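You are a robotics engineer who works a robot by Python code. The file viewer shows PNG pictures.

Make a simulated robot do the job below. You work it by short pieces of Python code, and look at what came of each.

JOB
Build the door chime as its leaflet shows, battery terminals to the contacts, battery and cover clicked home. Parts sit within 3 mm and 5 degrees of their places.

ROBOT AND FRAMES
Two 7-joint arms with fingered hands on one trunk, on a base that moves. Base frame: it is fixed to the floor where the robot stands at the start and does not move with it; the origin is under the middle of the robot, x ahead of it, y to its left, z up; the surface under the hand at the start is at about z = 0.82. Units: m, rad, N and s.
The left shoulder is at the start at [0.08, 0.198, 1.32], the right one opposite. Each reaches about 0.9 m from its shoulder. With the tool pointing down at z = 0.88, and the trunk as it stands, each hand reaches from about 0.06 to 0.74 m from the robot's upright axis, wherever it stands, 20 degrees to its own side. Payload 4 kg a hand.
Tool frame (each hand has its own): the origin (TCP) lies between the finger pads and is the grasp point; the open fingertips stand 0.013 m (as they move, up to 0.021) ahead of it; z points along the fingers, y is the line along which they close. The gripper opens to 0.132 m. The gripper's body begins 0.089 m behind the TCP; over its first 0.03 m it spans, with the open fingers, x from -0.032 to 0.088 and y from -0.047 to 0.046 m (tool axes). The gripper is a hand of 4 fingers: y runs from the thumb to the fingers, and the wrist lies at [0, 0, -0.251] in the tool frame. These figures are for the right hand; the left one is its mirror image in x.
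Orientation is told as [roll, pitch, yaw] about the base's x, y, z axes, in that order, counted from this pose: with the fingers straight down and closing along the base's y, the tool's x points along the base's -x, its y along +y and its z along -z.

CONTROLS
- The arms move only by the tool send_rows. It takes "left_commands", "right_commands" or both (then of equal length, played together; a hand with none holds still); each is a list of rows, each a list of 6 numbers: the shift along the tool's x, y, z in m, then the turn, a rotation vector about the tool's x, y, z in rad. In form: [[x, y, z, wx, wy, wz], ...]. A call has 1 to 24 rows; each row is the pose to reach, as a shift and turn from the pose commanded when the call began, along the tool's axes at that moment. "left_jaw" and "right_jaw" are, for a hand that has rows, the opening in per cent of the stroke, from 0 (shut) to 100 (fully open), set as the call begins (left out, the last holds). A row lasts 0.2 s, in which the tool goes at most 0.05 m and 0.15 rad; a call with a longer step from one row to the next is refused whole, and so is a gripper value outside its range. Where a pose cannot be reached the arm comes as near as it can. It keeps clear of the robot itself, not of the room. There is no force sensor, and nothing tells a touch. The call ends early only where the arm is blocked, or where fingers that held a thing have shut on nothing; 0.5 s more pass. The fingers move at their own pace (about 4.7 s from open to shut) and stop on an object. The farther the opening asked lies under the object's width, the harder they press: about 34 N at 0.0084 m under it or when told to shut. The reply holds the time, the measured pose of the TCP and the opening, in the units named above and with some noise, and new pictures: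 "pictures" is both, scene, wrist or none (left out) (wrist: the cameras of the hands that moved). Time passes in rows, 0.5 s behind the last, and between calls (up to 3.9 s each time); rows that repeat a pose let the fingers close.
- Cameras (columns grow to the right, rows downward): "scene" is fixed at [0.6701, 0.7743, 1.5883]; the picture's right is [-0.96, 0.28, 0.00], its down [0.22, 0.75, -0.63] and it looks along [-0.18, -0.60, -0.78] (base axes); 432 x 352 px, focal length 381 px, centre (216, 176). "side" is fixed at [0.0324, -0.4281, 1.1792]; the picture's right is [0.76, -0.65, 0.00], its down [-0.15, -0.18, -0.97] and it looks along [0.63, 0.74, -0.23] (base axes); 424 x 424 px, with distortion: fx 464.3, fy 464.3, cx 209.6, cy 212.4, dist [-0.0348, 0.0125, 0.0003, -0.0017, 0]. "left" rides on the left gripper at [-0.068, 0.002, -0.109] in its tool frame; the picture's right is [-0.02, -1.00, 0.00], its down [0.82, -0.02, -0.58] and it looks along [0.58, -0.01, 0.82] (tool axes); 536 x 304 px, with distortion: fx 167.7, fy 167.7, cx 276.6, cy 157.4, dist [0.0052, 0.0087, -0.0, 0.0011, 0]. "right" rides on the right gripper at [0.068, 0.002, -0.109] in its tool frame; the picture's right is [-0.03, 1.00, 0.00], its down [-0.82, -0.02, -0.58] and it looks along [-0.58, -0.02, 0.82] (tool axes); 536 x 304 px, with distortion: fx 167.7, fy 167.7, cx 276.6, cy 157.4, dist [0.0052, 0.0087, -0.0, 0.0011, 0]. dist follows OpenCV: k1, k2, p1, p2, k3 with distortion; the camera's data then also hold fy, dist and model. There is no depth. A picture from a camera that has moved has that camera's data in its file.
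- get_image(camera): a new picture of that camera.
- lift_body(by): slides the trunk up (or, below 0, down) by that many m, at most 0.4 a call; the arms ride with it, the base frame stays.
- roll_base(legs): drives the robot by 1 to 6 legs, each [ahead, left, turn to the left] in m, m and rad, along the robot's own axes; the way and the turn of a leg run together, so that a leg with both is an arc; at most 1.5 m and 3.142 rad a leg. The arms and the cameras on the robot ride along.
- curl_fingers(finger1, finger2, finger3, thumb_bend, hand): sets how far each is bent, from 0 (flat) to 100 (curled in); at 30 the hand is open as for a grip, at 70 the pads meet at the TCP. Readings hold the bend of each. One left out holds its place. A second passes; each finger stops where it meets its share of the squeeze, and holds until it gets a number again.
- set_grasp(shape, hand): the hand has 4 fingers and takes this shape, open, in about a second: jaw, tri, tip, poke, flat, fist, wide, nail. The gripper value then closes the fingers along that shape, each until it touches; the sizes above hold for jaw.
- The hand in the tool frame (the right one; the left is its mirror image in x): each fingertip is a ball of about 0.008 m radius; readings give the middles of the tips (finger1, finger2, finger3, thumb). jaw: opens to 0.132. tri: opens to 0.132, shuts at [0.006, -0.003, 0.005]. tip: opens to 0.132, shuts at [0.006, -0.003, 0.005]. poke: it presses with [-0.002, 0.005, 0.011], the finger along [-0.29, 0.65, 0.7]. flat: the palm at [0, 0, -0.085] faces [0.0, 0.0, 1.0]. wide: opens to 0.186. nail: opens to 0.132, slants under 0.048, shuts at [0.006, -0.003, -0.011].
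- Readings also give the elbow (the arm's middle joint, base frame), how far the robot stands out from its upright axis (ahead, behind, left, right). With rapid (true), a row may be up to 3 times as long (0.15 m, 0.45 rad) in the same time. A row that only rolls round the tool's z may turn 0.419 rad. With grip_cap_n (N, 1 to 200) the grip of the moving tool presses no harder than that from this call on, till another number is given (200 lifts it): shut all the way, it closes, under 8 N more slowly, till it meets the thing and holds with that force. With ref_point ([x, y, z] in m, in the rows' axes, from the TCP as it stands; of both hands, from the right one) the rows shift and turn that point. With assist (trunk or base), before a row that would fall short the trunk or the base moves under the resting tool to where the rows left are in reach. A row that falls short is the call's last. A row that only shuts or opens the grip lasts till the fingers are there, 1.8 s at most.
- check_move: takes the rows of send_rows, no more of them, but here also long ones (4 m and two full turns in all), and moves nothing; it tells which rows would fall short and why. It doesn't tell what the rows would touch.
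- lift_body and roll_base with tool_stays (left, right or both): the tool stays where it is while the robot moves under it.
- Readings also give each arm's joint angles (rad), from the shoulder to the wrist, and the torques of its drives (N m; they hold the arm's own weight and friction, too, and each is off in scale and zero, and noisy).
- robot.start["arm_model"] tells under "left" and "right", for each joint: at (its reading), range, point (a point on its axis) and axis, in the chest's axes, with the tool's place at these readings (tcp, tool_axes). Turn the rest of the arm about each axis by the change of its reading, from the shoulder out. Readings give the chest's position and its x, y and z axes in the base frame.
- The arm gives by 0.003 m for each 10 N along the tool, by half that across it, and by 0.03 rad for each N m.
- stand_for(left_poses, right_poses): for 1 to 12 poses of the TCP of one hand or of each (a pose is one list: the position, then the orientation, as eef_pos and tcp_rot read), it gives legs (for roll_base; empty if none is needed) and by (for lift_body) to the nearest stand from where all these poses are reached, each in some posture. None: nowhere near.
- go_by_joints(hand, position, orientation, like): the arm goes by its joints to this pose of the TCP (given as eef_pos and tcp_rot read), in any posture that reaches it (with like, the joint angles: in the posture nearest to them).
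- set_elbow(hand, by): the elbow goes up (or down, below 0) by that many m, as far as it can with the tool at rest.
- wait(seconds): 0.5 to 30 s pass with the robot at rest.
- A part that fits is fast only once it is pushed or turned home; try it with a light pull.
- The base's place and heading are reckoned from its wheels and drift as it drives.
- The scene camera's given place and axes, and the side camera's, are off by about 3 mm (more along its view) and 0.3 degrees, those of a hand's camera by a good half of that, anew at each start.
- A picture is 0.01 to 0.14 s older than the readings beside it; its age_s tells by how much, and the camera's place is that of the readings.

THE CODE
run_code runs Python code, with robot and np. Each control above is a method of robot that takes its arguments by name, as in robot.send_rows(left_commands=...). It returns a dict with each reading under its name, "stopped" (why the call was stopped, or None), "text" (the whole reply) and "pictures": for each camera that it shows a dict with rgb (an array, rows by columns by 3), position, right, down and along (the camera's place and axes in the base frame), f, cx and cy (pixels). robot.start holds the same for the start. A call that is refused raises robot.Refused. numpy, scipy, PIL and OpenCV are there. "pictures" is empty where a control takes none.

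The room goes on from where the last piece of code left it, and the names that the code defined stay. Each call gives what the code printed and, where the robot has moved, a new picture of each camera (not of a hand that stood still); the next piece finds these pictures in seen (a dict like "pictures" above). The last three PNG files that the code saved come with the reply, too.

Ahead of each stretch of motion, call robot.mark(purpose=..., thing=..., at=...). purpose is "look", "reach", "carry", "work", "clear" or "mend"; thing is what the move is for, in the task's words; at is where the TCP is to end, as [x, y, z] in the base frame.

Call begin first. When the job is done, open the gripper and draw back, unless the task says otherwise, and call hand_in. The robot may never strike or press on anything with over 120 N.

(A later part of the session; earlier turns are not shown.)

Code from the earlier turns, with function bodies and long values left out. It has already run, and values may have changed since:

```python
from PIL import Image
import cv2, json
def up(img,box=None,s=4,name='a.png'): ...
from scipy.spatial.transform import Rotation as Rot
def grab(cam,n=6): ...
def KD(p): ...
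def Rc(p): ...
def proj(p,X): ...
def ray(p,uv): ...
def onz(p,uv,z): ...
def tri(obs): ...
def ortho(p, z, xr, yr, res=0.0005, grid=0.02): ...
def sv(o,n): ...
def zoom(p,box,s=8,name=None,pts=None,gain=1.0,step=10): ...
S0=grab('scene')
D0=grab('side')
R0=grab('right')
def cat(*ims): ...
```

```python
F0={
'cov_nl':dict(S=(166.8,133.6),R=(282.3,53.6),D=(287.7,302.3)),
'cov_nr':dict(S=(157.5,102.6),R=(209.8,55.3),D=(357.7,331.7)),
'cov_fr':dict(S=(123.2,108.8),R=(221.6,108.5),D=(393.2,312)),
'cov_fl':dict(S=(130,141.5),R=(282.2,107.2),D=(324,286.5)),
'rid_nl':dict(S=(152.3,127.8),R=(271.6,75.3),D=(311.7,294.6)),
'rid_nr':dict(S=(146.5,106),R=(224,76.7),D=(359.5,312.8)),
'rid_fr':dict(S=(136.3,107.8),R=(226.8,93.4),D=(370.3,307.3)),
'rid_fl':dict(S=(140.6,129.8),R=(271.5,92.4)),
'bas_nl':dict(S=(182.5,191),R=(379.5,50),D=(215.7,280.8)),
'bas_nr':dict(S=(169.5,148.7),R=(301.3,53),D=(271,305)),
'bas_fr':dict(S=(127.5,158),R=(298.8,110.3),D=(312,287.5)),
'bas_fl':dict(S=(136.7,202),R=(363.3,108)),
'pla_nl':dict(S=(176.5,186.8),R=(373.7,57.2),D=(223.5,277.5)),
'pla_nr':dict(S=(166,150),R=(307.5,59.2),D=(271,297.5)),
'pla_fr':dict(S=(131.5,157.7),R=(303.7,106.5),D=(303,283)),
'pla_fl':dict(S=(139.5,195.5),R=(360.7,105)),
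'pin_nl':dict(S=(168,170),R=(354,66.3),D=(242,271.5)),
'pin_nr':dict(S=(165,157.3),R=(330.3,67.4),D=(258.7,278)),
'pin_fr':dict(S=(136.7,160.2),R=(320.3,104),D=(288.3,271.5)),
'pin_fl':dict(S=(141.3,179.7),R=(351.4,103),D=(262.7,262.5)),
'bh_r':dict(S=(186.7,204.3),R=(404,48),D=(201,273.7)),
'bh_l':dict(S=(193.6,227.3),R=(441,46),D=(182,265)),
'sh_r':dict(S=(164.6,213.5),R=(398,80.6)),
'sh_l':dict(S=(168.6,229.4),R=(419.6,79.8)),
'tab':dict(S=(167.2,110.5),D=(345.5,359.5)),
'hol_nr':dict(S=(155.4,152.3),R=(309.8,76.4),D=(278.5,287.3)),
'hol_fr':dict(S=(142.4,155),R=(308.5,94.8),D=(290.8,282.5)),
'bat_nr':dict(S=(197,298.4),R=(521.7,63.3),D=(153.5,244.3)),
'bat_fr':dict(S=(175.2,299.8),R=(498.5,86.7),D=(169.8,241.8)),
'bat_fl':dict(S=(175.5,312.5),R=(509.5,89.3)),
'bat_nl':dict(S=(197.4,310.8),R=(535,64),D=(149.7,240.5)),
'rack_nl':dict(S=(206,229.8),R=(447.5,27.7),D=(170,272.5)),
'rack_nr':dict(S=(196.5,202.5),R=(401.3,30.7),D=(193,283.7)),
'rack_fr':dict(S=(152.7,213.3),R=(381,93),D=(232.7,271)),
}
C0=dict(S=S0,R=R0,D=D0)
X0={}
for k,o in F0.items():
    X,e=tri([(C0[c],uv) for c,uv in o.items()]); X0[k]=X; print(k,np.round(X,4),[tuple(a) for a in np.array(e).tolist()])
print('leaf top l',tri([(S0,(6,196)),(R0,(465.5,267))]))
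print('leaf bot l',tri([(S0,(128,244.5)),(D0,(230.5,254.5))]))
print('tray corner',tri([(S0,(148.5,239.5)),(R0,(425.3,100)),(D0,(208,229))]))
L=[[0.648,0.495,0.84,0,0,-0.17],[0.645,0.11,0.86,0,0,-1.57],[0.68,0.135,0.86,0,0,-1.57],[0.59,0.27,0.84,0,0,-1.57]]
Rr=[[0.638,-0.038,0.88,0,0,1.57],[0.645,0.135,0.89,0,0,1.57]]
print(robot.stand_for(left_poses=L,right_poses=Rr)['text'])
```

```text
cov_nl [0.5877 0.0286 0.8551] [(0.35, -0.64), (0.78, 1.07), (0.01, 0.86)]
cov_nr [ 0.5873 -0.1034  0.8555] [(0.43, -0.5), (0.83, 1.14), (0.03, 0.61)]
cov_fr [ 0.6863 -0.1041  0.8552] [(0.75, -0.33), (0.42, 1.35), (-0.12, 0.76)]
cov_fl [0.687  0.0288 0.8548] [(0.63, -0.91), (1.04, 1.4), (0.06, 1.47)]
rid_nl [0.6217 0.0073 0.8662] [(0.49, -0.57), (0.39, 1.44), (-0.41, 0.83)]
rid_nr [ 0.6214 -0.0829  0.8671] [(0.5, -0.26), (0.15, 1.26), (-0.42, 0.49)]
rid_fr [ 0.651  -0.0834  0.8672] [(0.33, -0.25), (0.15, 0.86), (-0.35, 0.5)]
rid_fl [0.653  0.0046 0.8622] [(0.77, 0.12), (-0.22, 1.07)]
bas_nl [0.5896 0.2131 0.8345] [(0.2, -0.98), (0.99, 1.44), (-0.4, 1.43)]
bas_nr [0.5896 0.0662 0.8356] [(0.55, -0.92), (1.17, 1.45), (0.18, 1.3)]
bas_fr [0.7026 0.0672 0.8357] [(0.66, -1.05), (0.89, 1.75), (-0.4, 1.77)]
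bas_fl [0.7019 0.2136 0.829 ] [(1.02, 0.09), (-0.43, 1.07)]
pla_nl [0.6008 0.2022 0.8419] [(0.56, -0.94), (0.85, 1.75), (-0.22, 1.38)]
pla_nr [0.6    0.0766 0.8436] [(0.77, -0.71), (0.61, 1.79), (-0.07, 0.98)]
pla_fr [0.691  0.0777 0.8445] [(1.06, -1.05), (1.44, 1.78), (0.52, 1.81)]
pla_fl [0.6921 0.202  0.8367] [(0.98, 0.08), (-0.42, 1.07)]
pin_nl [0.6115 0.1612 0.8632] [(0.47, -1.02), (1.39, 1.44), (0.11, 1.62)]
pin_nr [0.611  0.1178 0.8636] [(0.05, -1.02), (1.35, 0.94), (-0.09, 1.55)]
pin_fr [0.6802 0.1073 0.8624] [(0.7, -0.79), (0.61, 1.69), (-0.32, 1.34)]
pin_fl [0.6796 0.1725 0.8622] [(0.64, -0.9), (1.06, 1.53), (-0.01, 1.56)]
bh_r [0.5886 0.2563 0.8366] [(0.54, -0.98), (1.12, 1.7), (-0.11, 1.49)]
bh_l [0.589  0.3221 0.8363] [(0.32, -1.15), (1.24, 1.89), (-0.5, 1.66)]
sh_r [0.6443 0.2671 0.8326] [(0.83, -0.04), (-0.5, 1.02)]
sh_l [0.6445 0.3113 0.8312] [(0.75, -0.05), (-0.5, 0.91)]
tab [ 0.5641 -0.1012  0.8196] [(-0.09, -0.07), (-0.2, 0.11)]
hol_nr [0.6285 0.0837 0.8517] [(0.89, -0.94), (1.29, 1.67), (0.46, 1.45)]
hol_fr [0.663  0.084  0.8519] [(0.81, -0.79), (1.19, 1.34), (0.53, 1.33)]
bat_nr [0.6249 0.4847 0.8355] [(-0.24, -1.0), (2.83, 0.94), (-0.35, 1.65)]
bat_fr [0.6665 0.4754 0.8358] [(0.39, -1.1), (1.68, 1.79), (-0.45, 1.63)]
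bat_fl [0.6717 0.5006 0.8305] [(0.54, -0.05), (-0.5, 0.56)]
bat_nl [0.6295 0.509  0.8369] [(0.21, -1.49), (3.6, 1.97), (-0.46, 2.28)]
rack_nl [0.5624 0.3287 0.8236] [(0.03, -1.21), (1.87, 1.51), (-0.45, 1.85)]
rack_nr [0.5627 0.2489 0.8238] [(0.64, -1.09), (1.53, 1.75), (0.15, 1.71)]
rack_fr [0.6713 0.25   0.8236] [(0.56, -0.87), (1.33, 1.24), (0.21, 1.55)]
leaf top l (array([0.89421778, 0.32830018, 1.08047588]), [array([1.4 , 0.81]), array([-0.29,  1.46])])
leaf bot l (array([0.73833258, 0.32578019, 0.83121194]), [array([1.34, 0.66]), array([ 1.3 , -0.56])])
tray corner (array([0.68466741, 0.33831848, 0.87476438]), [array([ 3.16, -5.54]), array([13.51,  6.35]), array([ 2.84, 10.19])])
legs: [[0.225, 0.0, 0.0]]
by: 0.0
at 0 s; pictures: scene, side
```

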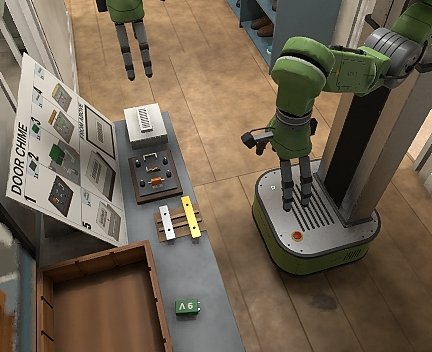

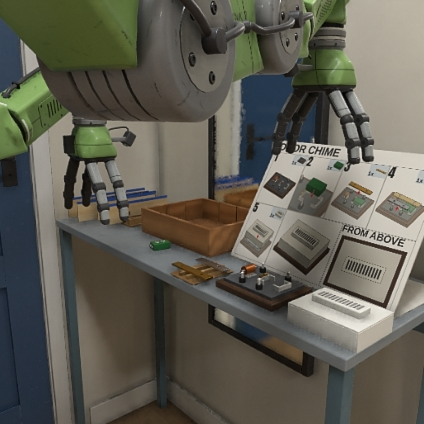

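```python
from scipy.optimize import least_squares
AM=robot.start['arm_model']
RD=np.diag([-1.,1,-1])
def Rof(rpy): return Rot.from_euler('xyz',rpy).as_matrix()@RD
def rpyof(R): return Rot.from_matrix(R@RD).as_euler('xyz')
def fk(h,q,pts=False):
    m=AM[h]; R=np.eye(3); t=np.zeros(3); P=[]
    for i in range(7):
        a=np.array(m['axis'][i]);a=a/np.linalg.norm(a);p=np.array(m['point'][i])
        P.append(R@p+t)
        Ri=Rot.from_rotvec(a*(q[i]-m['at'][i])).as_matrix()
        t=R@(p-Ri@p)+t; R=R@Ri
    out=(R@np.array(m['tcp'])+t, R@np.array(m['tool_axes']).T)
    return out+(np.array(P),) if pts else out
def ik(h,pos,rpy,chest,q0):
    m=AM[h]; lo,hi=np.array(m['range']).T; Rt=Rof(rpy); q0=np.clip(q0,lo+1e-3,hi-1e-3)
    def f(q):
        p,R=fk(h,q); return np.r_[(p+chest-pos)*10,Rot.from_matrix(R@Rt.T).as_rotvec(),0.003*(q-q0)]
    s=least_squares(f,q0,bounds=(lo,hi)); return s.x,np.linalg.norm(s.fun[:3])/10,np.linalg.norm(s.fun[3:6])
np.set_printoptions(precision=4,suppress=True,linewidth=160)
for dx,dz in [(0.12,0),(0.12,-0.1),(0.17,0),(0.22,0)]:
    print('---',dx,dz); ch=np.array([0.003+dx,0.0014,1.3197+dz])
    q=np.array(AM['left']['at'])
    for p in L:
        q,e,er=ik('left',np.array(p[:3]),p[3:],ch,q); print('L',p,np.round(q,2),round(e,4),round(er,3),fk('left',q,True)[2][3]+ch)
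    for yaw in (1.57,-1.57):
      q=np.array(AM['right']['at'])
      for p in Rr:
        q,e,er=ik('right',np.array(p[:3]),[0,0,yaw],ch,q); print('R',p[:3],yaw,np.round(q,2),round(e,4),round(er,3))
print(onz(S0,(250,215),0.1),onz(S0,(268,268),0.2),onz(S0,(252,195),0.25))
print('tray',tri([(S0,(148.5,239.5)),(D0,(208,229))]), onz(R0,(425.3,100),0.82),onz(D0,(208.5,256.7),0.82))
sv(ortho(S0,0.87,(0.56,0.80),(0.26,0.60),0.0004),'a.png')
```

```text
--- 0.12 0
L [0.648, 0.495, 0.84, 0, 0, -0.17] [ 0.59  0.42  0.6   0.6   0.65 -1.99  1.47] 0.0 0.0 [0.3925 0.3255 1.111 ]
L [0.645, 0.11, 0.86, 0, 0, -1.57] [-0.19 -0.01  0.86  0.97  0.84 -2.3   1.04] 0.0 0.0 [0.3464 0.169  1.0695]
L [0.68, 0.135, 0.86, 0, 0, -1.57] [-0.13  0.14  0.76  0.88  0.81 -2.25  0.94] 0.0 0.0 [0.377  0.1747 1.0793]
L [0.59, 0.27, 0.84, 0, 0, -1.57] [ 0.18 -0.21  0.85  1.21  0.87 -2.34  0.69] 0.0 0.0 [0.2917 0.2148 1.0427]
R [0.638, -0.038, 0.88] 1.57 [-0.35  0.03  0.92  0.9   2.27  2.34 -0.52] 0.0 0.0
R [0.645, 0.135, 0.89] 1.57 [-0.64  0.52  0.55  0.66  2.39  2.16 -0.11] 0.0 0.0
R [0.638, -0.038, 0.88] -1.57 [-0.35  0.27  0.36  1.35  2.07  2.61  2.41] 0.0 0.0
R [0.645, 0.135, 0.89] -1.57 [-0.64  0.67  0.13  1.02  2.3   2.31  2.94] 0.0 0.0
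--- 0.12 -0.1
L [0.648, 0.495, 0.84, 0, 0, -0.17] [ 0.59  0.4   0.78  0.68  0.89 -2.38  1.71] 0.0 0.0 [0.396  0.3278 1.037 ]
L [0.645, 0.11, 0.86, 0, 0, -1.57] [-0.19 -0.02  1.14  0.9   1.17 -2.72  1.36] 0.0 0.0 [0.3599 0.1664 1.0116]
L [0.68, 0.135, 0.86, 0, 0, -1.57] [-0.13  0.14  0.99  0.86  1.12 -2.67  1.25] 0.0 0.0 [0.3901 0.173  1.0168]
L [0.59, 0.27, 0.84, 0, 0, -1.57] [ 0.18 -0.27  1.17  1.14  1.25 -2.82  1.07] 0.0 0.0 [0.3073 0.2177 0.983 ]
R [0.638, -0.038, 0.88] 1.57 [-0.35 -0.02  1.38  0.58  2.13  2.54 -0.66] 0.0 0.0
R [0.645, 0.135, 0.89] 1.57 [-0.64  0.51  0.89  0.47  2.23  2.41 -0.27] 0.0 0.0
R [0.638, -0.038, 0.88] -1.57 [-0.35  0.07  1.1   0.89  1.84  2.86  2.19] 0.0 0.0
R [0.645, 0.135, 0.89] -1.57 [-0.64  0.59  0.6   0.8   2.05  2.64  2.69] 0.0 0.0
--- 0.17 0
L [0.648, 0.495, 0.84, 0, 0, -0.17] [ 0.64  0.18  0.78  0.73  0.71 -2.09  1.47] 0.0 0.0 [0.4019 0.3111 1.0895]
L [0.645, 0.11, 0.86, 0, 0, -1.57] [-0.22 -0.24  1.    1.1   0.88 -2.36  1.1 ] 0.0 0.0 [0.3493 0.1759 1.0599]
L [0.68, 0.135, 0.86, 0, 0, -1.57] [-0.15 -0.1   0.92  1.02  0.86 -2.33  1.01] 0.0 0.0 [0.3795 0.179  1.0651]
L [0.59, 0.27, 0.84, 0, 0, -1.57] [ 0.21 -0.42  0.93  1.35  0.89 -2.37  0.68] 0.0 0.0 [0.294  0.2072 1.0378]
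R [0.638, -0.038, 0.88] 1.57 [-0.39 -0.18  1.02  1.06  2.21  2.43 -0.54] 0.0 0.0
R [0.645, 0.135, 0.89] 1.57 [-0.7   0.3   0.7   0.81  2.3   2.3  -0.14] 0.0 0.0
R [0.638, -0.038, 0.88] -1.57 [-0.39  0.16  0.3   1.6   1.85  2.86  2.24] 0.0 0.0
R [0.645, 0.135, 0.89] -1.57 [-0.7   0.55  0.09  1.29  2.14  2.52  2.84] 0.0 0.0
--- 0.22 0
L [0.648, 0.495, 0.84, 0, 0, -0.17] [ 0.71 -0.01  0.9   0.85  0.76 -2.17  1.45] 0.0 0.0 [0.4148 0.2957 1.0746]
L [0.645, 0.11, 0.86, 0, 0, -1.57] [-0.25 -0.45  1.08  1.25  0.91 -2.39  1.16] 0.0 0.0 [0.3524 0.1846 1.0545]
L [0.68, 0.135, 0.86, 0, 0, -1.57] [-0.16 -0.32  1.02  1.17  0.9  -2.38  1.06] 0.0 0.0 [0.3818 0.1844 1.0561]
L [0.59, 0.27, 0.84, 0, 0, -1.57] [ 0.24 -0.6   0.95  1.52  0.9  -2.38  0.65] 0.0 0.0 [0.2966 0.197  1.0365]
R [0.638, -0.038, 0.88] 1.57 [-0.44 -0.37  1.07  1.22  2.16  2.5  -0.54] 0.0 0.0
R [0.645, 0.135, 0.89] 1.57 [-0.77  0.13  0.79  0.96  2.22  2.41 -0.15] 0.0 0.0
R [0.638, -0.038, 0.88] -1.57 [-0.44 -0.12  0.59  1.59  1.84  2.86  2.28] 0.0 0.0
R [0.645, 0.135, 0.89] -1.57 [-0.77  0.34  0.31  1.34  2.04  2.64  2.81] 0.0 0.0
[ 0.2459 -0.1051  0.1   ] [0.2897 0.2057 0.2   ] [ 0.2457 -0.1108  0.25  ]
tray (array([0.6935, 0.3597, 0.8923]), [array([-0.28, -0.13]), array([-0.26,  0.1 ])]) [0.6885 0.3528 0.82  ] [0.7051 0.3709 0.82  ]
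at 0 s; pictures: a.png
```

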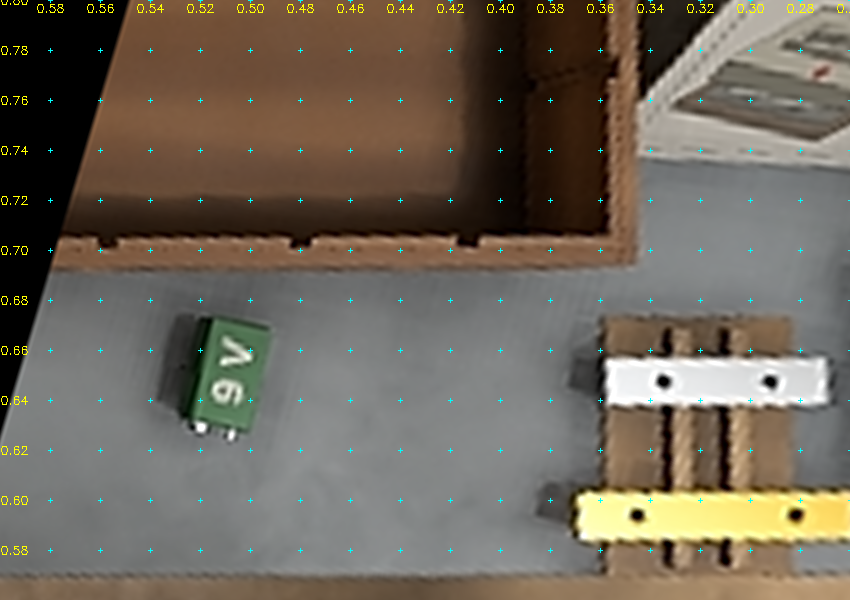

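```python
def show(r,hs=('left','right')):
    print('stopped',r['stopped'],'clock',r.get('clock'))
    for h in hs:
        print(h,np.array(r[h+'_eef_pos']),np.array(r[h+'_tcp_rot']),'w',r[h+'_gripper_width'],'bend',r[h+'_bend'])
        print('  tips',np.array(r[h+'_fingertips']).tolist()); print('  q',r[h+'_joint angles'],'tau',r[h+'_joint torques'],'elb',r[h+'_elbow'])
    print('chest',r['chest position'],r['robot x, y, heading'])
robot.mark(purpose='reach',thing='battery',at=[0.649,0.492,0.845])
r=robot.roll_base(legs=[[0.17,0,0]],tool_stays='right'); show(r); print(r['text'][:300]); last=r
S1=grab('scene');D1=grab('side');R1=grab('right');L1=grab('left')
sv(ortho(R1,0.835,(0.52,0.72),(-0.08,0.52),0.0005),'a.png')
sv(ortho(L1,0.835,(0.52,0.72),(-0.08,0.52),0.0005),'b.png')
```

```text
stopped None clock 2.8
left [0.5187 0.3418 0.9877] [0.    0.002 0.   ] w 0.1319 bend [30.0, 30.0, 30.0, 30.0]
  tips [[-0.0178, 0.0736, 0.0051], [0.0179, 0.0739, 0.0052], [0.0181, -0.0732, 0.0047], [-0.0177, -0.0739, 0.0054]]
  q [0.422, -0.621, 1.667, 1.005, 1.258, -2.822, 2.407] tau [-0.73, 6.95, 12.39, 7.52, -0.16, 0.02, 0.02] elb [0.2543, 0.2231, 1.1302]
right [0.6311 0.0168 1.1027] [-0.001  0.     0.001] w 0.132 bend [30.0, 30.0, 30.0, 30.0]
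  tips [[0.0179, 0.0745, 0.0057], [-0.0173, 0.074, 0.0048], [-0.018, -0.0737, 0.0048], [0.0181, -0.074, 0.0042]]
  q [-0.457, 0.293, 1.581, 0.19, 1.826, 2.882, 0.714] tau [-0.47, 15.3, 10.41, 5.7, 0.06, 0.16, -0.05] elb [0.3711, -0.1113, 1.2435]
chest [0.1179, 0.001, 1.321] [0.115, 0.0009, 0.001]
clock: 2.8
left_eef_pos: [0.5187, 0.3418, 0.9877]
left_tcp_rot: [0.0, 0.002, 0.0]
left_gripper_width: 0.1319
left_shape: jaw
left_bend: [30.0, 30.0, 30.0, 30.0]
left_fingertips: [[-0.0178, 0.0736, 0.0051], [0.0179, 0.0739, 0.0052], [0.0181, -0.0732, 0.0047], [-0.0177, -0.0739, 0.0054]]
left_joint an
at 3 s; pictures: scene, left, side, a.png, b.png
```

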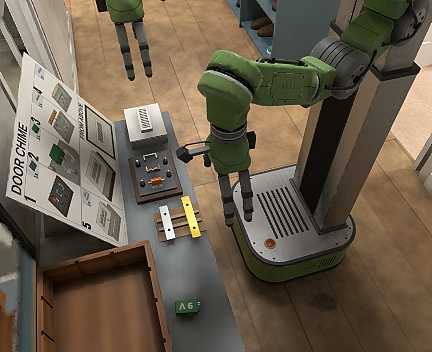

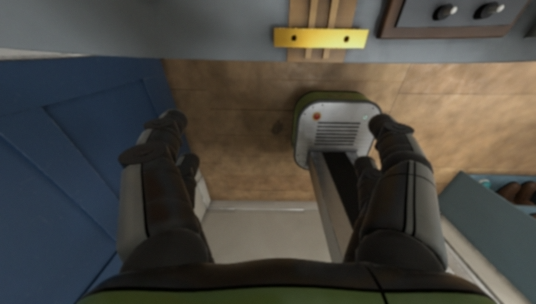

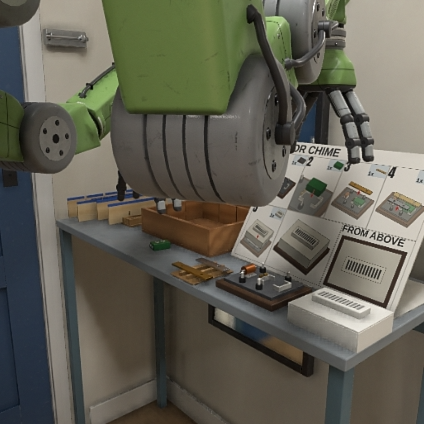

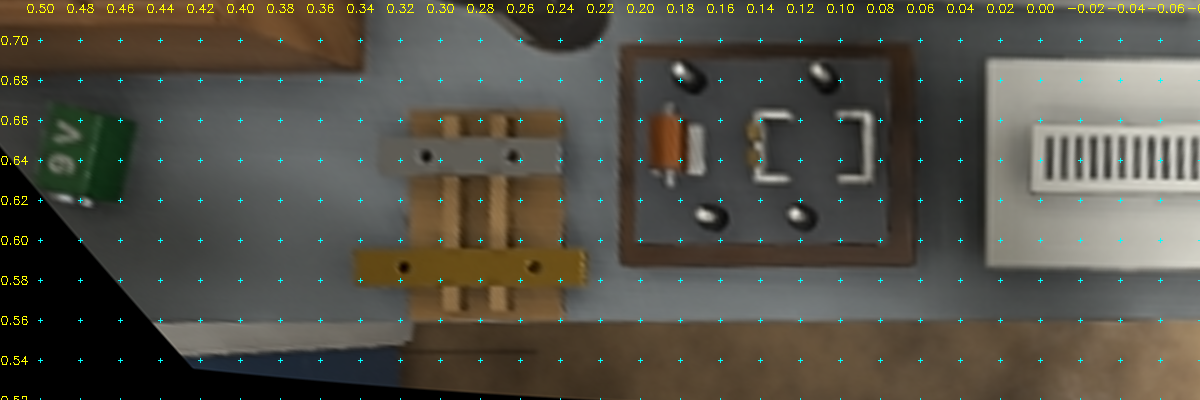

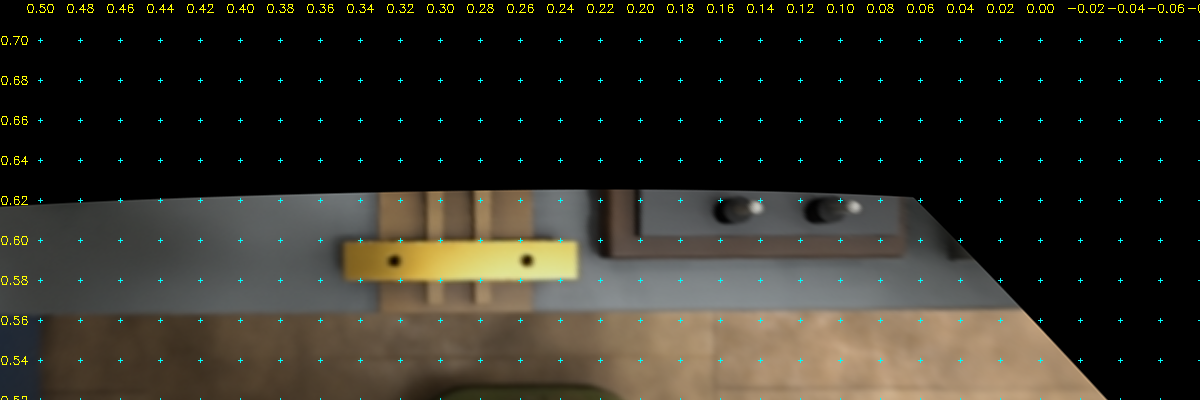

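```python
print(r['text'][-500:])
from math import comb
CMD={h:(np.array(last[h+'_eef_pos']),Rof(last[h+'_tcp_rot'])) for h in ('left','right')}
def rel(h,pos,R):
    p0,R0_=CMD[h]; return np.r_[R0_.T@(np.array(pos)-p0),Rot.from_matrix(R0_.T@R).as_rotvec()].tolist()
def chk(h,poses):
    o=robot.check_move(**{h+'_commands':[rel(h,p[:3],Rof(p[3:])) for p in poses]}); print(o['text'])
chk('left',[[0.649,0.492,0.95,0,0,-0.17],[0.649,0.492,0.84,0,0,-0.17],[0.63,0.45,0.95,0,0,-0.3],[0.645,0.11,0.93,0,0,-1.57],[0.645,0.11,0.86,0,0,-1.57],[0.59,0.27,0.84,0,0,-1.57],[0.68,0.12,0.86,0,0,-1.57]])
chk('right',[[0.64,-0.15,1.06,0,0,1.57],[0.637,-0.038,0.875,0,0,1.57],[0.646,0.14,0.94,0,0,1.57],[0.646,0.14,0.88,0,0,1.57]])
zoom(L1,(250,0,536,80),5,'a.png')
```

```text
[-0.018, -0.0737, 0.0048], [0.0181, -0.074, 0.0042]]
right_joint angles: [-0.457, 0.293, 1.581, 0.19, 1.826, 2.882, 0.714]
right_joint torques: [-0.47, 15.3, 10.41, 5.7, 0.06, 0.16, -0.05]
right_elbow: [0.3711, -0.1113, 1.2435]
trunk travel left (down, up): [-0.729, 0.111]
robot x, y, heading: [0.115, 0.0009, 0.001]
stands out: [0.578, 0.275, 0.426, 0.287]
chest position: [0.1179, 0.001, 1.321]
chest axes: [[1.0, -0.0002, -0.0026], [0.0002, 1.0, -0.0009], [0.0026, 0.0009, 1.0]]
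cut short: leg 1
left hand would fall short: row 4, 5, 6, 7 (row 4: the arm would meet the other arm; short by 0.019 m and 0.07 rad; the last pose is in reach with the trunk moved by 0.05 m; with assist the robot looks for a place from which the rows are in reach)
left fingertips at the last pose, as now bent (base frame): [[0.754, 0.102, 0.855], [0.754, 0.138, 0.855], [0.606, 0.138, 0.855], [0.606, 0.102, 0.855]]
right hand would fall short: row 1 (row 1: joint 3, 6 at its end (1 is at the shoulder); short by 0.1 m and 0.908 rad; another posture of the arm reaches the last pose; with assist the robot looks for a place from which the rows are in reach)
right fingertips at the last pose, as now bent (base frame): [[0.571, 0.121, 0.877], [0.572, 0.157, 0.877], [0.72, 0.157, 0.877], [0.719, 0.121, 0.877]]
at 3 s; pictures: scene, side, a.png
```

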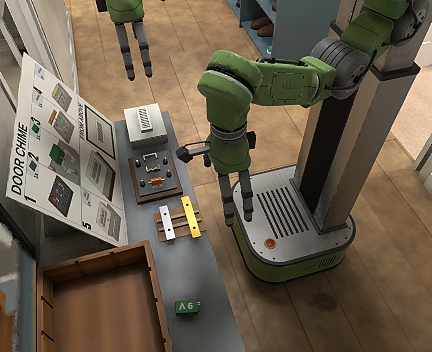

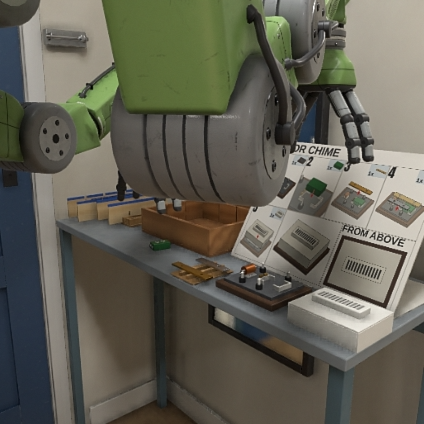

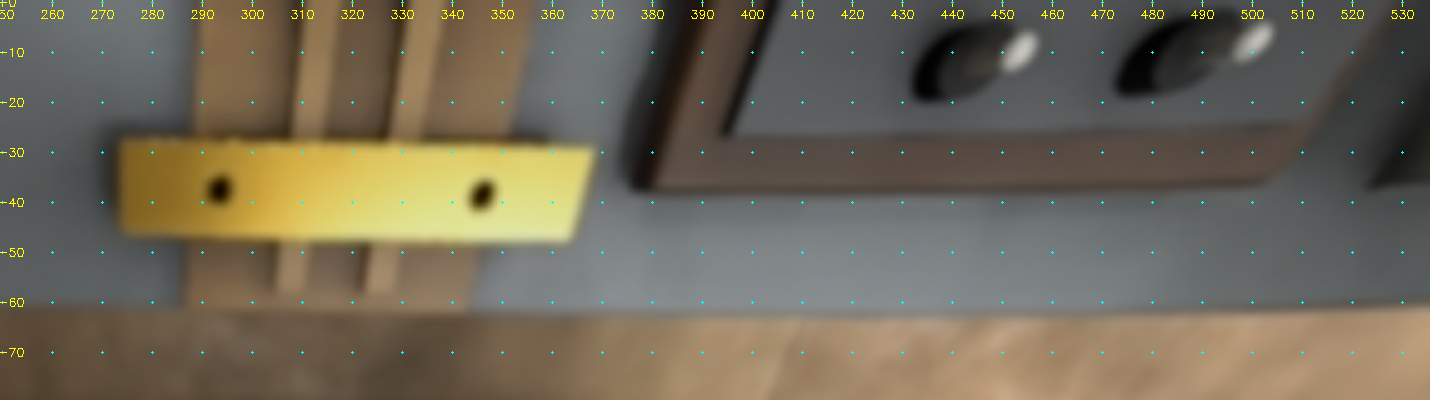

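```python
ch=np.array(last['chest position']); q0=np.array(last['right_joint angles'])
Pn=fk('right',q0,True)[2]+ch; print(np.round(proj(D1,Pn[1:])).tolist(),np.linalg.norm(Pn[1:]-D1['position'],axis=1))
for p in [(0.64,-0.17,0.98),(0.66,-0.2,1.02),(0.68,-0.2,1.05),(0.70,-0.18,1.08),(0.66,-0.25,1.0)]:
    q,e,er=ik('right',np.array(p),[0,0,1.57],ch,q0); Pn=fk('right',q,True)[2]+ch
    print(p,np.round(q,2),round(e,4),np.round(proj(D1,Pn[1:])).tolist(),np.linalg.norm(Pn[1:]-D1['position'],axis=1))
    chk('right',[list(p)+[0,0,1.57]])
```

```text
[[161.0, -175.0], [202.0, 129.0], [267.0, 29.0], [294.0, 28.0], [326.0, -26.0], [324.0, 25.0]] [0.3154 0.326  0.4701 0.5706 0.7647 0.7514]
(0.64, -0.17, 0.98) [-0.06 -0.16  1.66  0.36  2.26  2.36 -0.82] 0.0 [[161.0, -175.0], [131.0, 145.0], [308.0, 101.0], [370.0, 109.0], [452.0, 58.0], [446.0, 117.0]] [0.3154 0.2671 0.388  0.4773 0.6622 0.6604]
every row is in reach
right fingertips at the last pose, as now bent (base frame): [[0.565, -0.189, 0.977], [0.565, -0.153, 0.977], [0.713, -0.153, 0.977], [0.713, -0.189, 0.977]]
(0.66, -0.2, 1.02) [ 0.    0.01  1.66  0.24  2.19  2.45 -0.95] 0.0 [[161.0, -175.0], [170.0, 145.0], [336.0, 68.0], [401.0, 76.0], [488.0, 23.0], [481.0, 84.0]] [0.3154 0.284  0.4008 0.4892 0.6741 0.6681]
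every row is in reach
right fingertips at the last pose, as now bent (base frame): [[0.585, -0.219, 1.017], [0.585, -0.183, 1.017], [0.733, -0.183, 1.017], [0.733, -0.219, 1.017]]
(0.68, -0.2, 1.05) [ 0.    0.2   1.66  0.03  2.21  2.43 -0.93] 0.0 [[161.0, -175.0], [211.0, 137.0], [353.0, 26.0], [414.0, 42.0], [498.0, -2.0], [490.0, 59.0]] [0.3154 0.3033 0.4201 0.5088 0.6974 0.6886]
every row is in reach
right fingertips at the last pose, as now bent (base frame): [[0.605, -0.219, 1.047], [0.605, -0.183, 1.047], [0.753, -0.183, 1.047], [0.753, -0.219, 1.047]]
(0.7, -0.18, 1.08) [-0.04  0.37  1.53  0.03  2.14  2.53 -0.97] 0.0 [[161.0, -175.0], [240.0, 122.0], [361.0, 11.0], [415.0, 23.0], [489.0, -23.0], [482.0, 37.0]] [0.3154 0.3231 0.4464 0.5378 0.7283 0.7169]
every row is in reach
right fingertips at the last pose, as now bent (base frame): [[0.625, -0.199, 1.077], [0.625, -0.163, 1.077], [0.773, -0.163, 1.077], [0.773, -0.199, 1.077]]
(0.66, -0.25, 1.0) [ 0.11  0.    1.66  0.18  2.28  2.33 -0.97] 0.0 [[161.0, -175.0], [169.0, 145.0], [354.0, 68.0], [429.0, 83.0], [534.0, 37.0], [525.0, 101.0]] [0.3154 0.2835 0.3896 0.4738 0.6563 0.6524]
every row is in reach
right fingertips at the last pose, as now bent (base frame): [[0.585, -0.269, 0.997], [0.585, -0.233, 0.997], [0.733, -0.233, 0.997], [0.733, -0.269, 0.997]]
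at 3 s; pictures: scene, side
```

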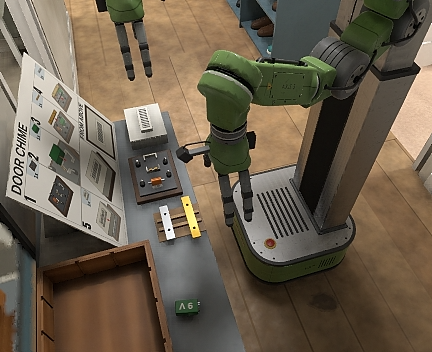

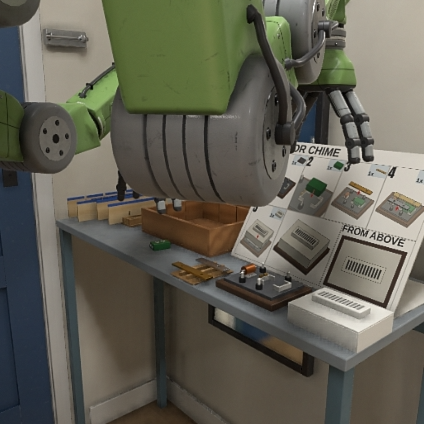

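```python
def ease(t): return 0.5-0.5*np.cos(np.pi*t)
def path(h,pos,rpy=None,via=(),n=None,v=0.03,rot=(0,1)):
    p0,Ra=CMD[h]; Rb=Ra if rpy is None else (Rof(rpy) if np.ndim(rpy)==1 else rpy)
    cp=np.array([p0]+[np.array(a,float) for a in via]+[np.array(pos,float)]); k=len(cp)-1
    u=np.linspace(0,1,400); B=sum(comb(k,i)*((u**i*(1-u)**(k-i))[:,None])*cp[i] for i in range(k+1))
    s=np.r_[0,np.cumsum(np.linalg.norm(np.diff(B,axis=0),axis=1))]; Ln=s[-1]
    rv=Rot.from_matrix(Ra.T@Rb).as_rotvec()
    if n is None: n=int(min(24,max(2,np.ceil(Ln*1.57/v),np.ceil(np.linalg.norm(rv)*1.57/0.14/(rot[1]-rot[0])))))
    out=[]
    for t in np.arange(1,n+1)/n:
        e=ease(t); p=np.array([np.interp(e*Ln,s,B[:,j]) for j in range(3)]) if Ln>1e-9 else p0
        er=ease(np.clip((t-rot[0])/(rot[1]-rot[0]),0,1))
        out.append((p,Ra@Rot.from_rotvec(rv*er).as_matrix()))
    return out
def play(check=False,**kw):
    global last
    args={k:v for k,v in kw.items() if k not in('left','right')}
    for h in ('left','right'):
        if h in kw: args[h+'_commands']=[rel(h,p,R) for p,R in kw[h]]
    if check:
        t=robot.check_move(**{k:v for k,v in args.items() if k.endswith('_commands')})['text']
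        if 'short' in t: print(t); raise RuntimeError('not sent')
    r=robot.send_rows(**args); last=r
    for h in ('left','right'):
        if h in kw:
            CMD[h]=kw[h][-1]; print(h,'cmd',CMD[h][0],rpyof(CMD[h][1]),'err mm',(np.array(r[h+'_eef_pos'])-CMD[h][0])*1000)
    show(r,[h for h in ('left','right') if h in kw])
    t=r['text']; tail=t[t.index('chest axes'):].split('\n')[1:]
    if tail: print('NOTE',tail)
    return r
robot.mark(purpose='reach',thing='battery',at=[0.649,0.492,0.845])
r=play(check=True,left=path('left',[0.648,0.492,0.915],[0,0,-0.2],via=[[0.64,0.485,0.985]],n=19),right=path('right',[0.655,-0.17,1.0],[0,0,np.pi/2],via=[[0.66,-0.05,1.02]],n=19),left_jaw=36,right_jaw=40)
S2=grab('scene');D2=grab('side');R2=grab('right');L2=grab('left')
sv(ortho(L2,0.837,(0.58,0.70),(0.42,0.56),0.0002,0.01),'a.png')
zoom(L2,(170,20,390,180),6,'b.png')
zoom(R2,(170,70,390,250),6,'c.png')
```

```text
left cmd [0.648 0.492 0.915] [ 0.   0.  -0.2] err mm [ 0.6 -0.5  0.9]
right cmd [ 0.655 -0.17   1.   ] [0.     0.     1.5708] err mm [-1.  -1.5  2.4]
stopped None clock 7.7
left [0.6486 0.4915 0.9159] [ 0.     0.001 -0.201] w 0.0469 bend [56.0, 56.0, 56.0, 56.0]
  tips [[-0.0181, 0.0322, 0.0054], [0.018, 0.0322, 0.005], [0.0178, -0.0322, 0.0053], [-0.0182, -0.0326, 0.0053]]
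  q [0.576, 0.372, 0.881, 0.524, 0.787, -2.218, 1.581] tau [-0.6, 16.37, 13.35, 8.15, -0.1, -0.04, 0.05] elb [0.3878, 0.3264, 1.1408]
right [ 0.654  -0.1715  1.0024] [ 0.    -0.005  1.57 ] w 0.0536 bend [54.0, 54.0, 54.0, 53.0]
  tips [[0.0181, 0.0334, 0.0053], [-0.0181, 0.0333, 0.0052], [-0.0179, -0.0346, 0.0046], [0.0176, -0.0349, 0.0054]]
  q [-0.054, -0.065, 1.67, 0.291, 2.21, 2.435, -0.881] tau [0.13, 12.79, 12.57, 6.81, 0.11, 0.1, 0.01] elb [0.352, -0.1912, 1.1883]
chest [0.1184, 0.0009, 1.3164] [0.1148, 0.0009, 0.001]
at 8 s; pictures: scene, right, left, side, a.png, b.png, c.png
```

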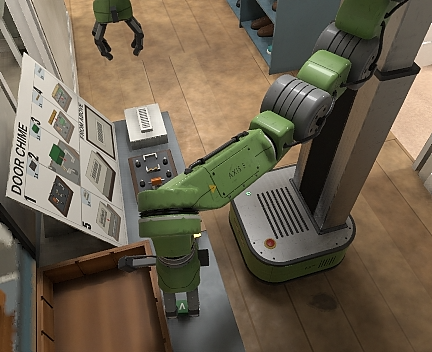

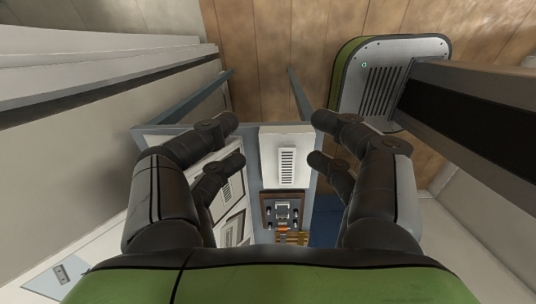

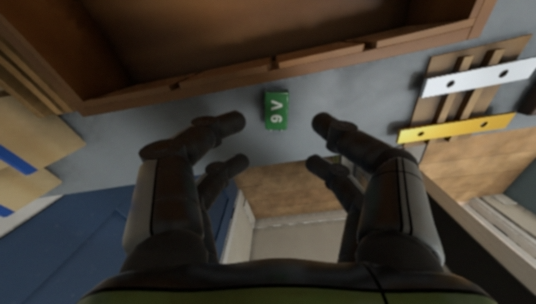

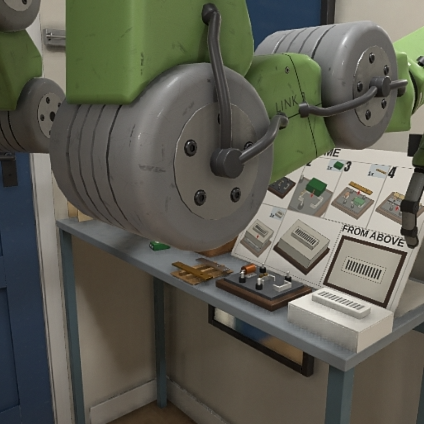

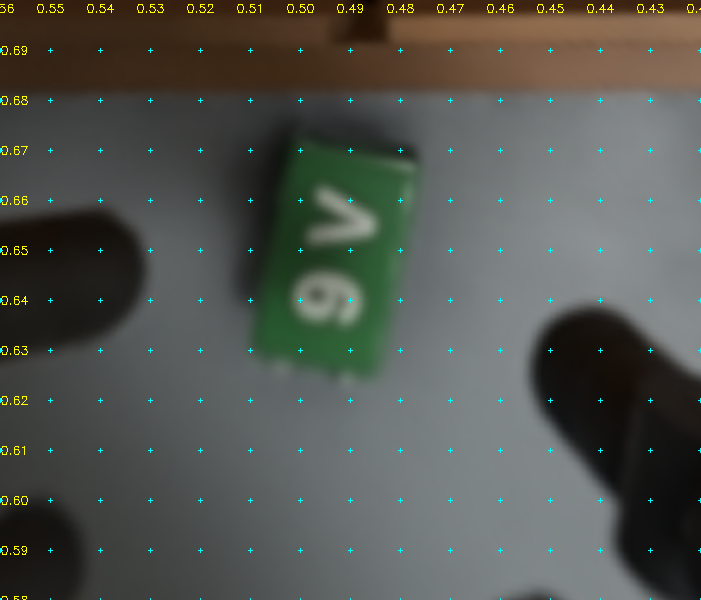

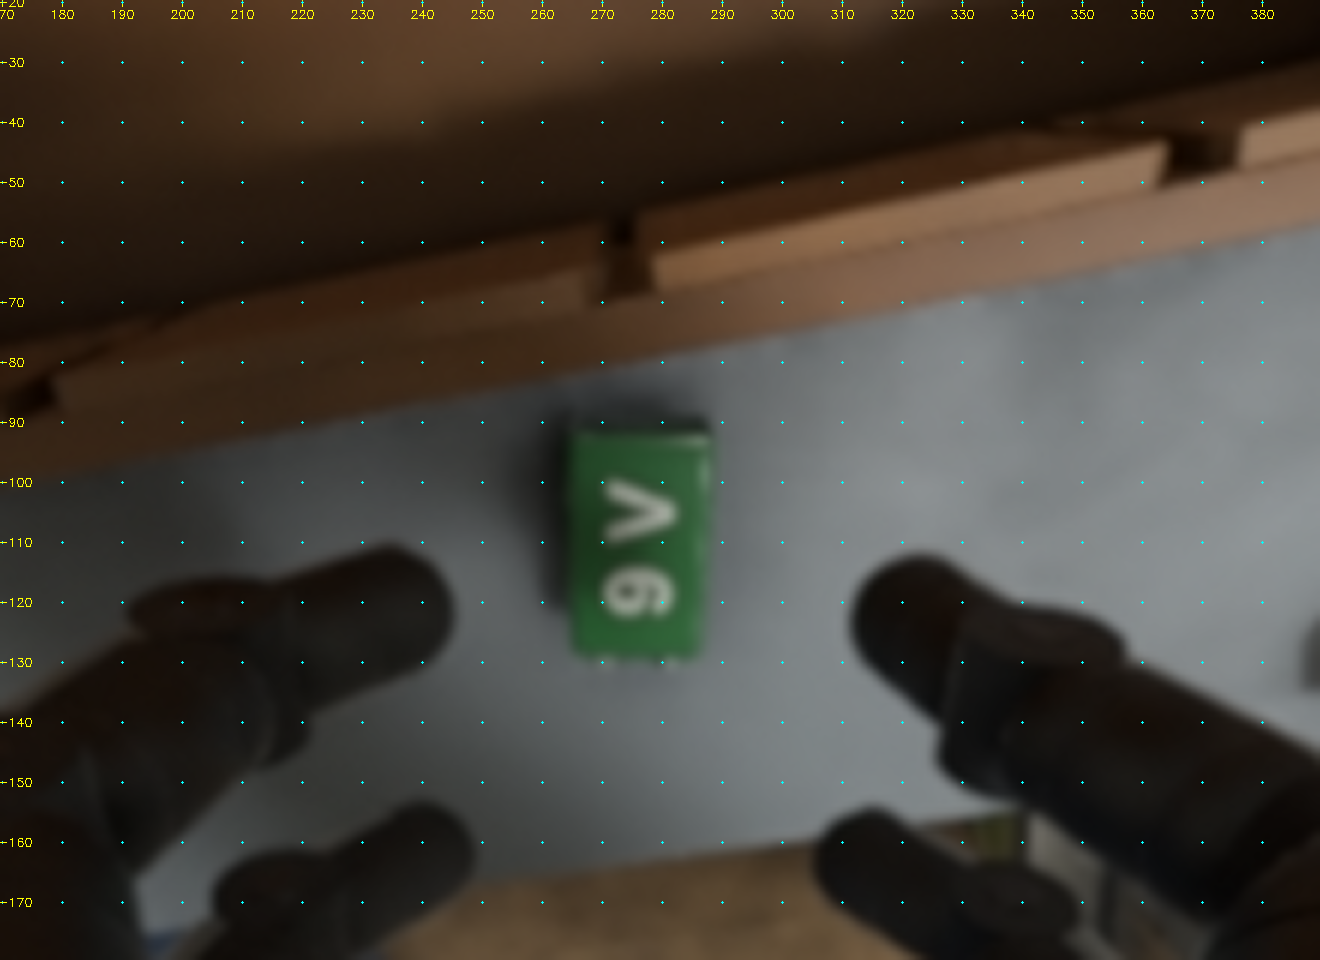

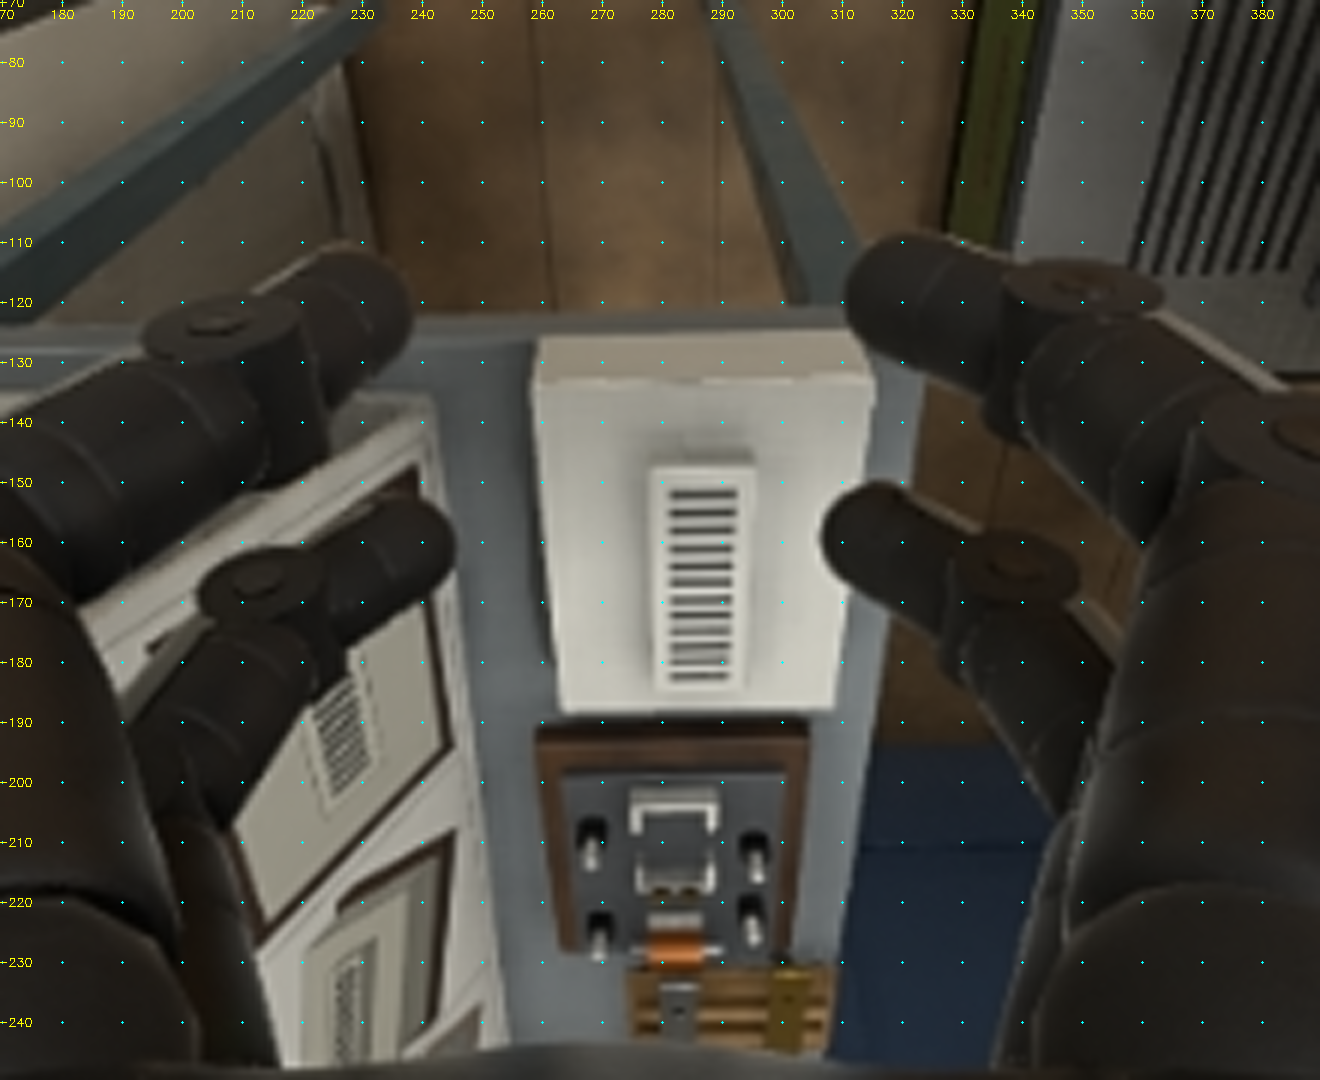

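```python
def toolpose(r,h): return np.array(r[h+'_eef_pos']),Rof(r[h+'_tcp_rot'])
print(robot.get_image(camera='left').keys())
for i in range(3):
    p=robot.get_image(camera='left')['pictures']['left']; print(p['position'],p['right'],p['along'])
def sph_outline(p,c,rad=0.008,n=24):
    d=c-p['position'];Ld=np.linalg.norm(d);d/=Ld
    a=np.cross(d,[0.3,0.5,0.8]);a/=np.linalg.norm(a);b=np.cross(d,a)
    rr=rad*np.sqrt(1-(rad/Ld)**2);cc=c-d*rad*rad/Ld
    t=np.linspace(0,2*np.pi,n,endpoint=False)
    return cc+rr*(np.outer(np.cos(t),a)+np.outer(np.sin(t),b))
r2=r
for h,p,nm in (('left',L2,'a.png'),('right',R2,'b.png')):
    t,R=toolpose(r,h)
    print(h,'mount',R.T@(p['position']-t),(Rc(p)@R).tolist())
    pts=np.vstack([sph_outline(p,t+R@np.array(f)) for f in r[h+'_fingertips']])
    zoom(p,(205,85,345,180),9,nm,pts,gain=2)
zoom(L2,(385,25,536,155),8,'c.png',gain=1.1)
```

```text
dict_keys(['stopped', 'text', 'taken', 'pictures'])
[0.7163 0.4798 1.025 ] [-0.1743 -0.9847 -0.0025] [-0.571   0.1032 -0.8144]
[0.7163 0.4798 1.025 ] [-0.1743 -0.9847 -0.0025] [-0.571   0.1032 -0.8144]
[0.7163 0.4798 1.025 ] [-0.1743 -0.9847 -0.0025] [-0.571   0.1032 -0.8144]
left mount [-0.0686  0.0021 -0.1092] [[-0.025797794269613775, -0.9996640429816904, 0.002504991082615954], [0.8146869194000788, -0.022476232016166414, -0.5794653072900618], [0.579326934613982, -0.012908143315627063, 0.8149930568212904]]
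right mount [ 0.0689  0.0003 -0.1095] [[-0.023775460522272616, 0.999717052226767, 0.00073686089381665], [-0.8160645143880318, -0.018982033596121356, -0.5776490203897008], [-0.5774715887674294, -0.014335197507488722, 0.8162849173412687]]
at 8 s; pictures: a.png, b.png, c.png
```

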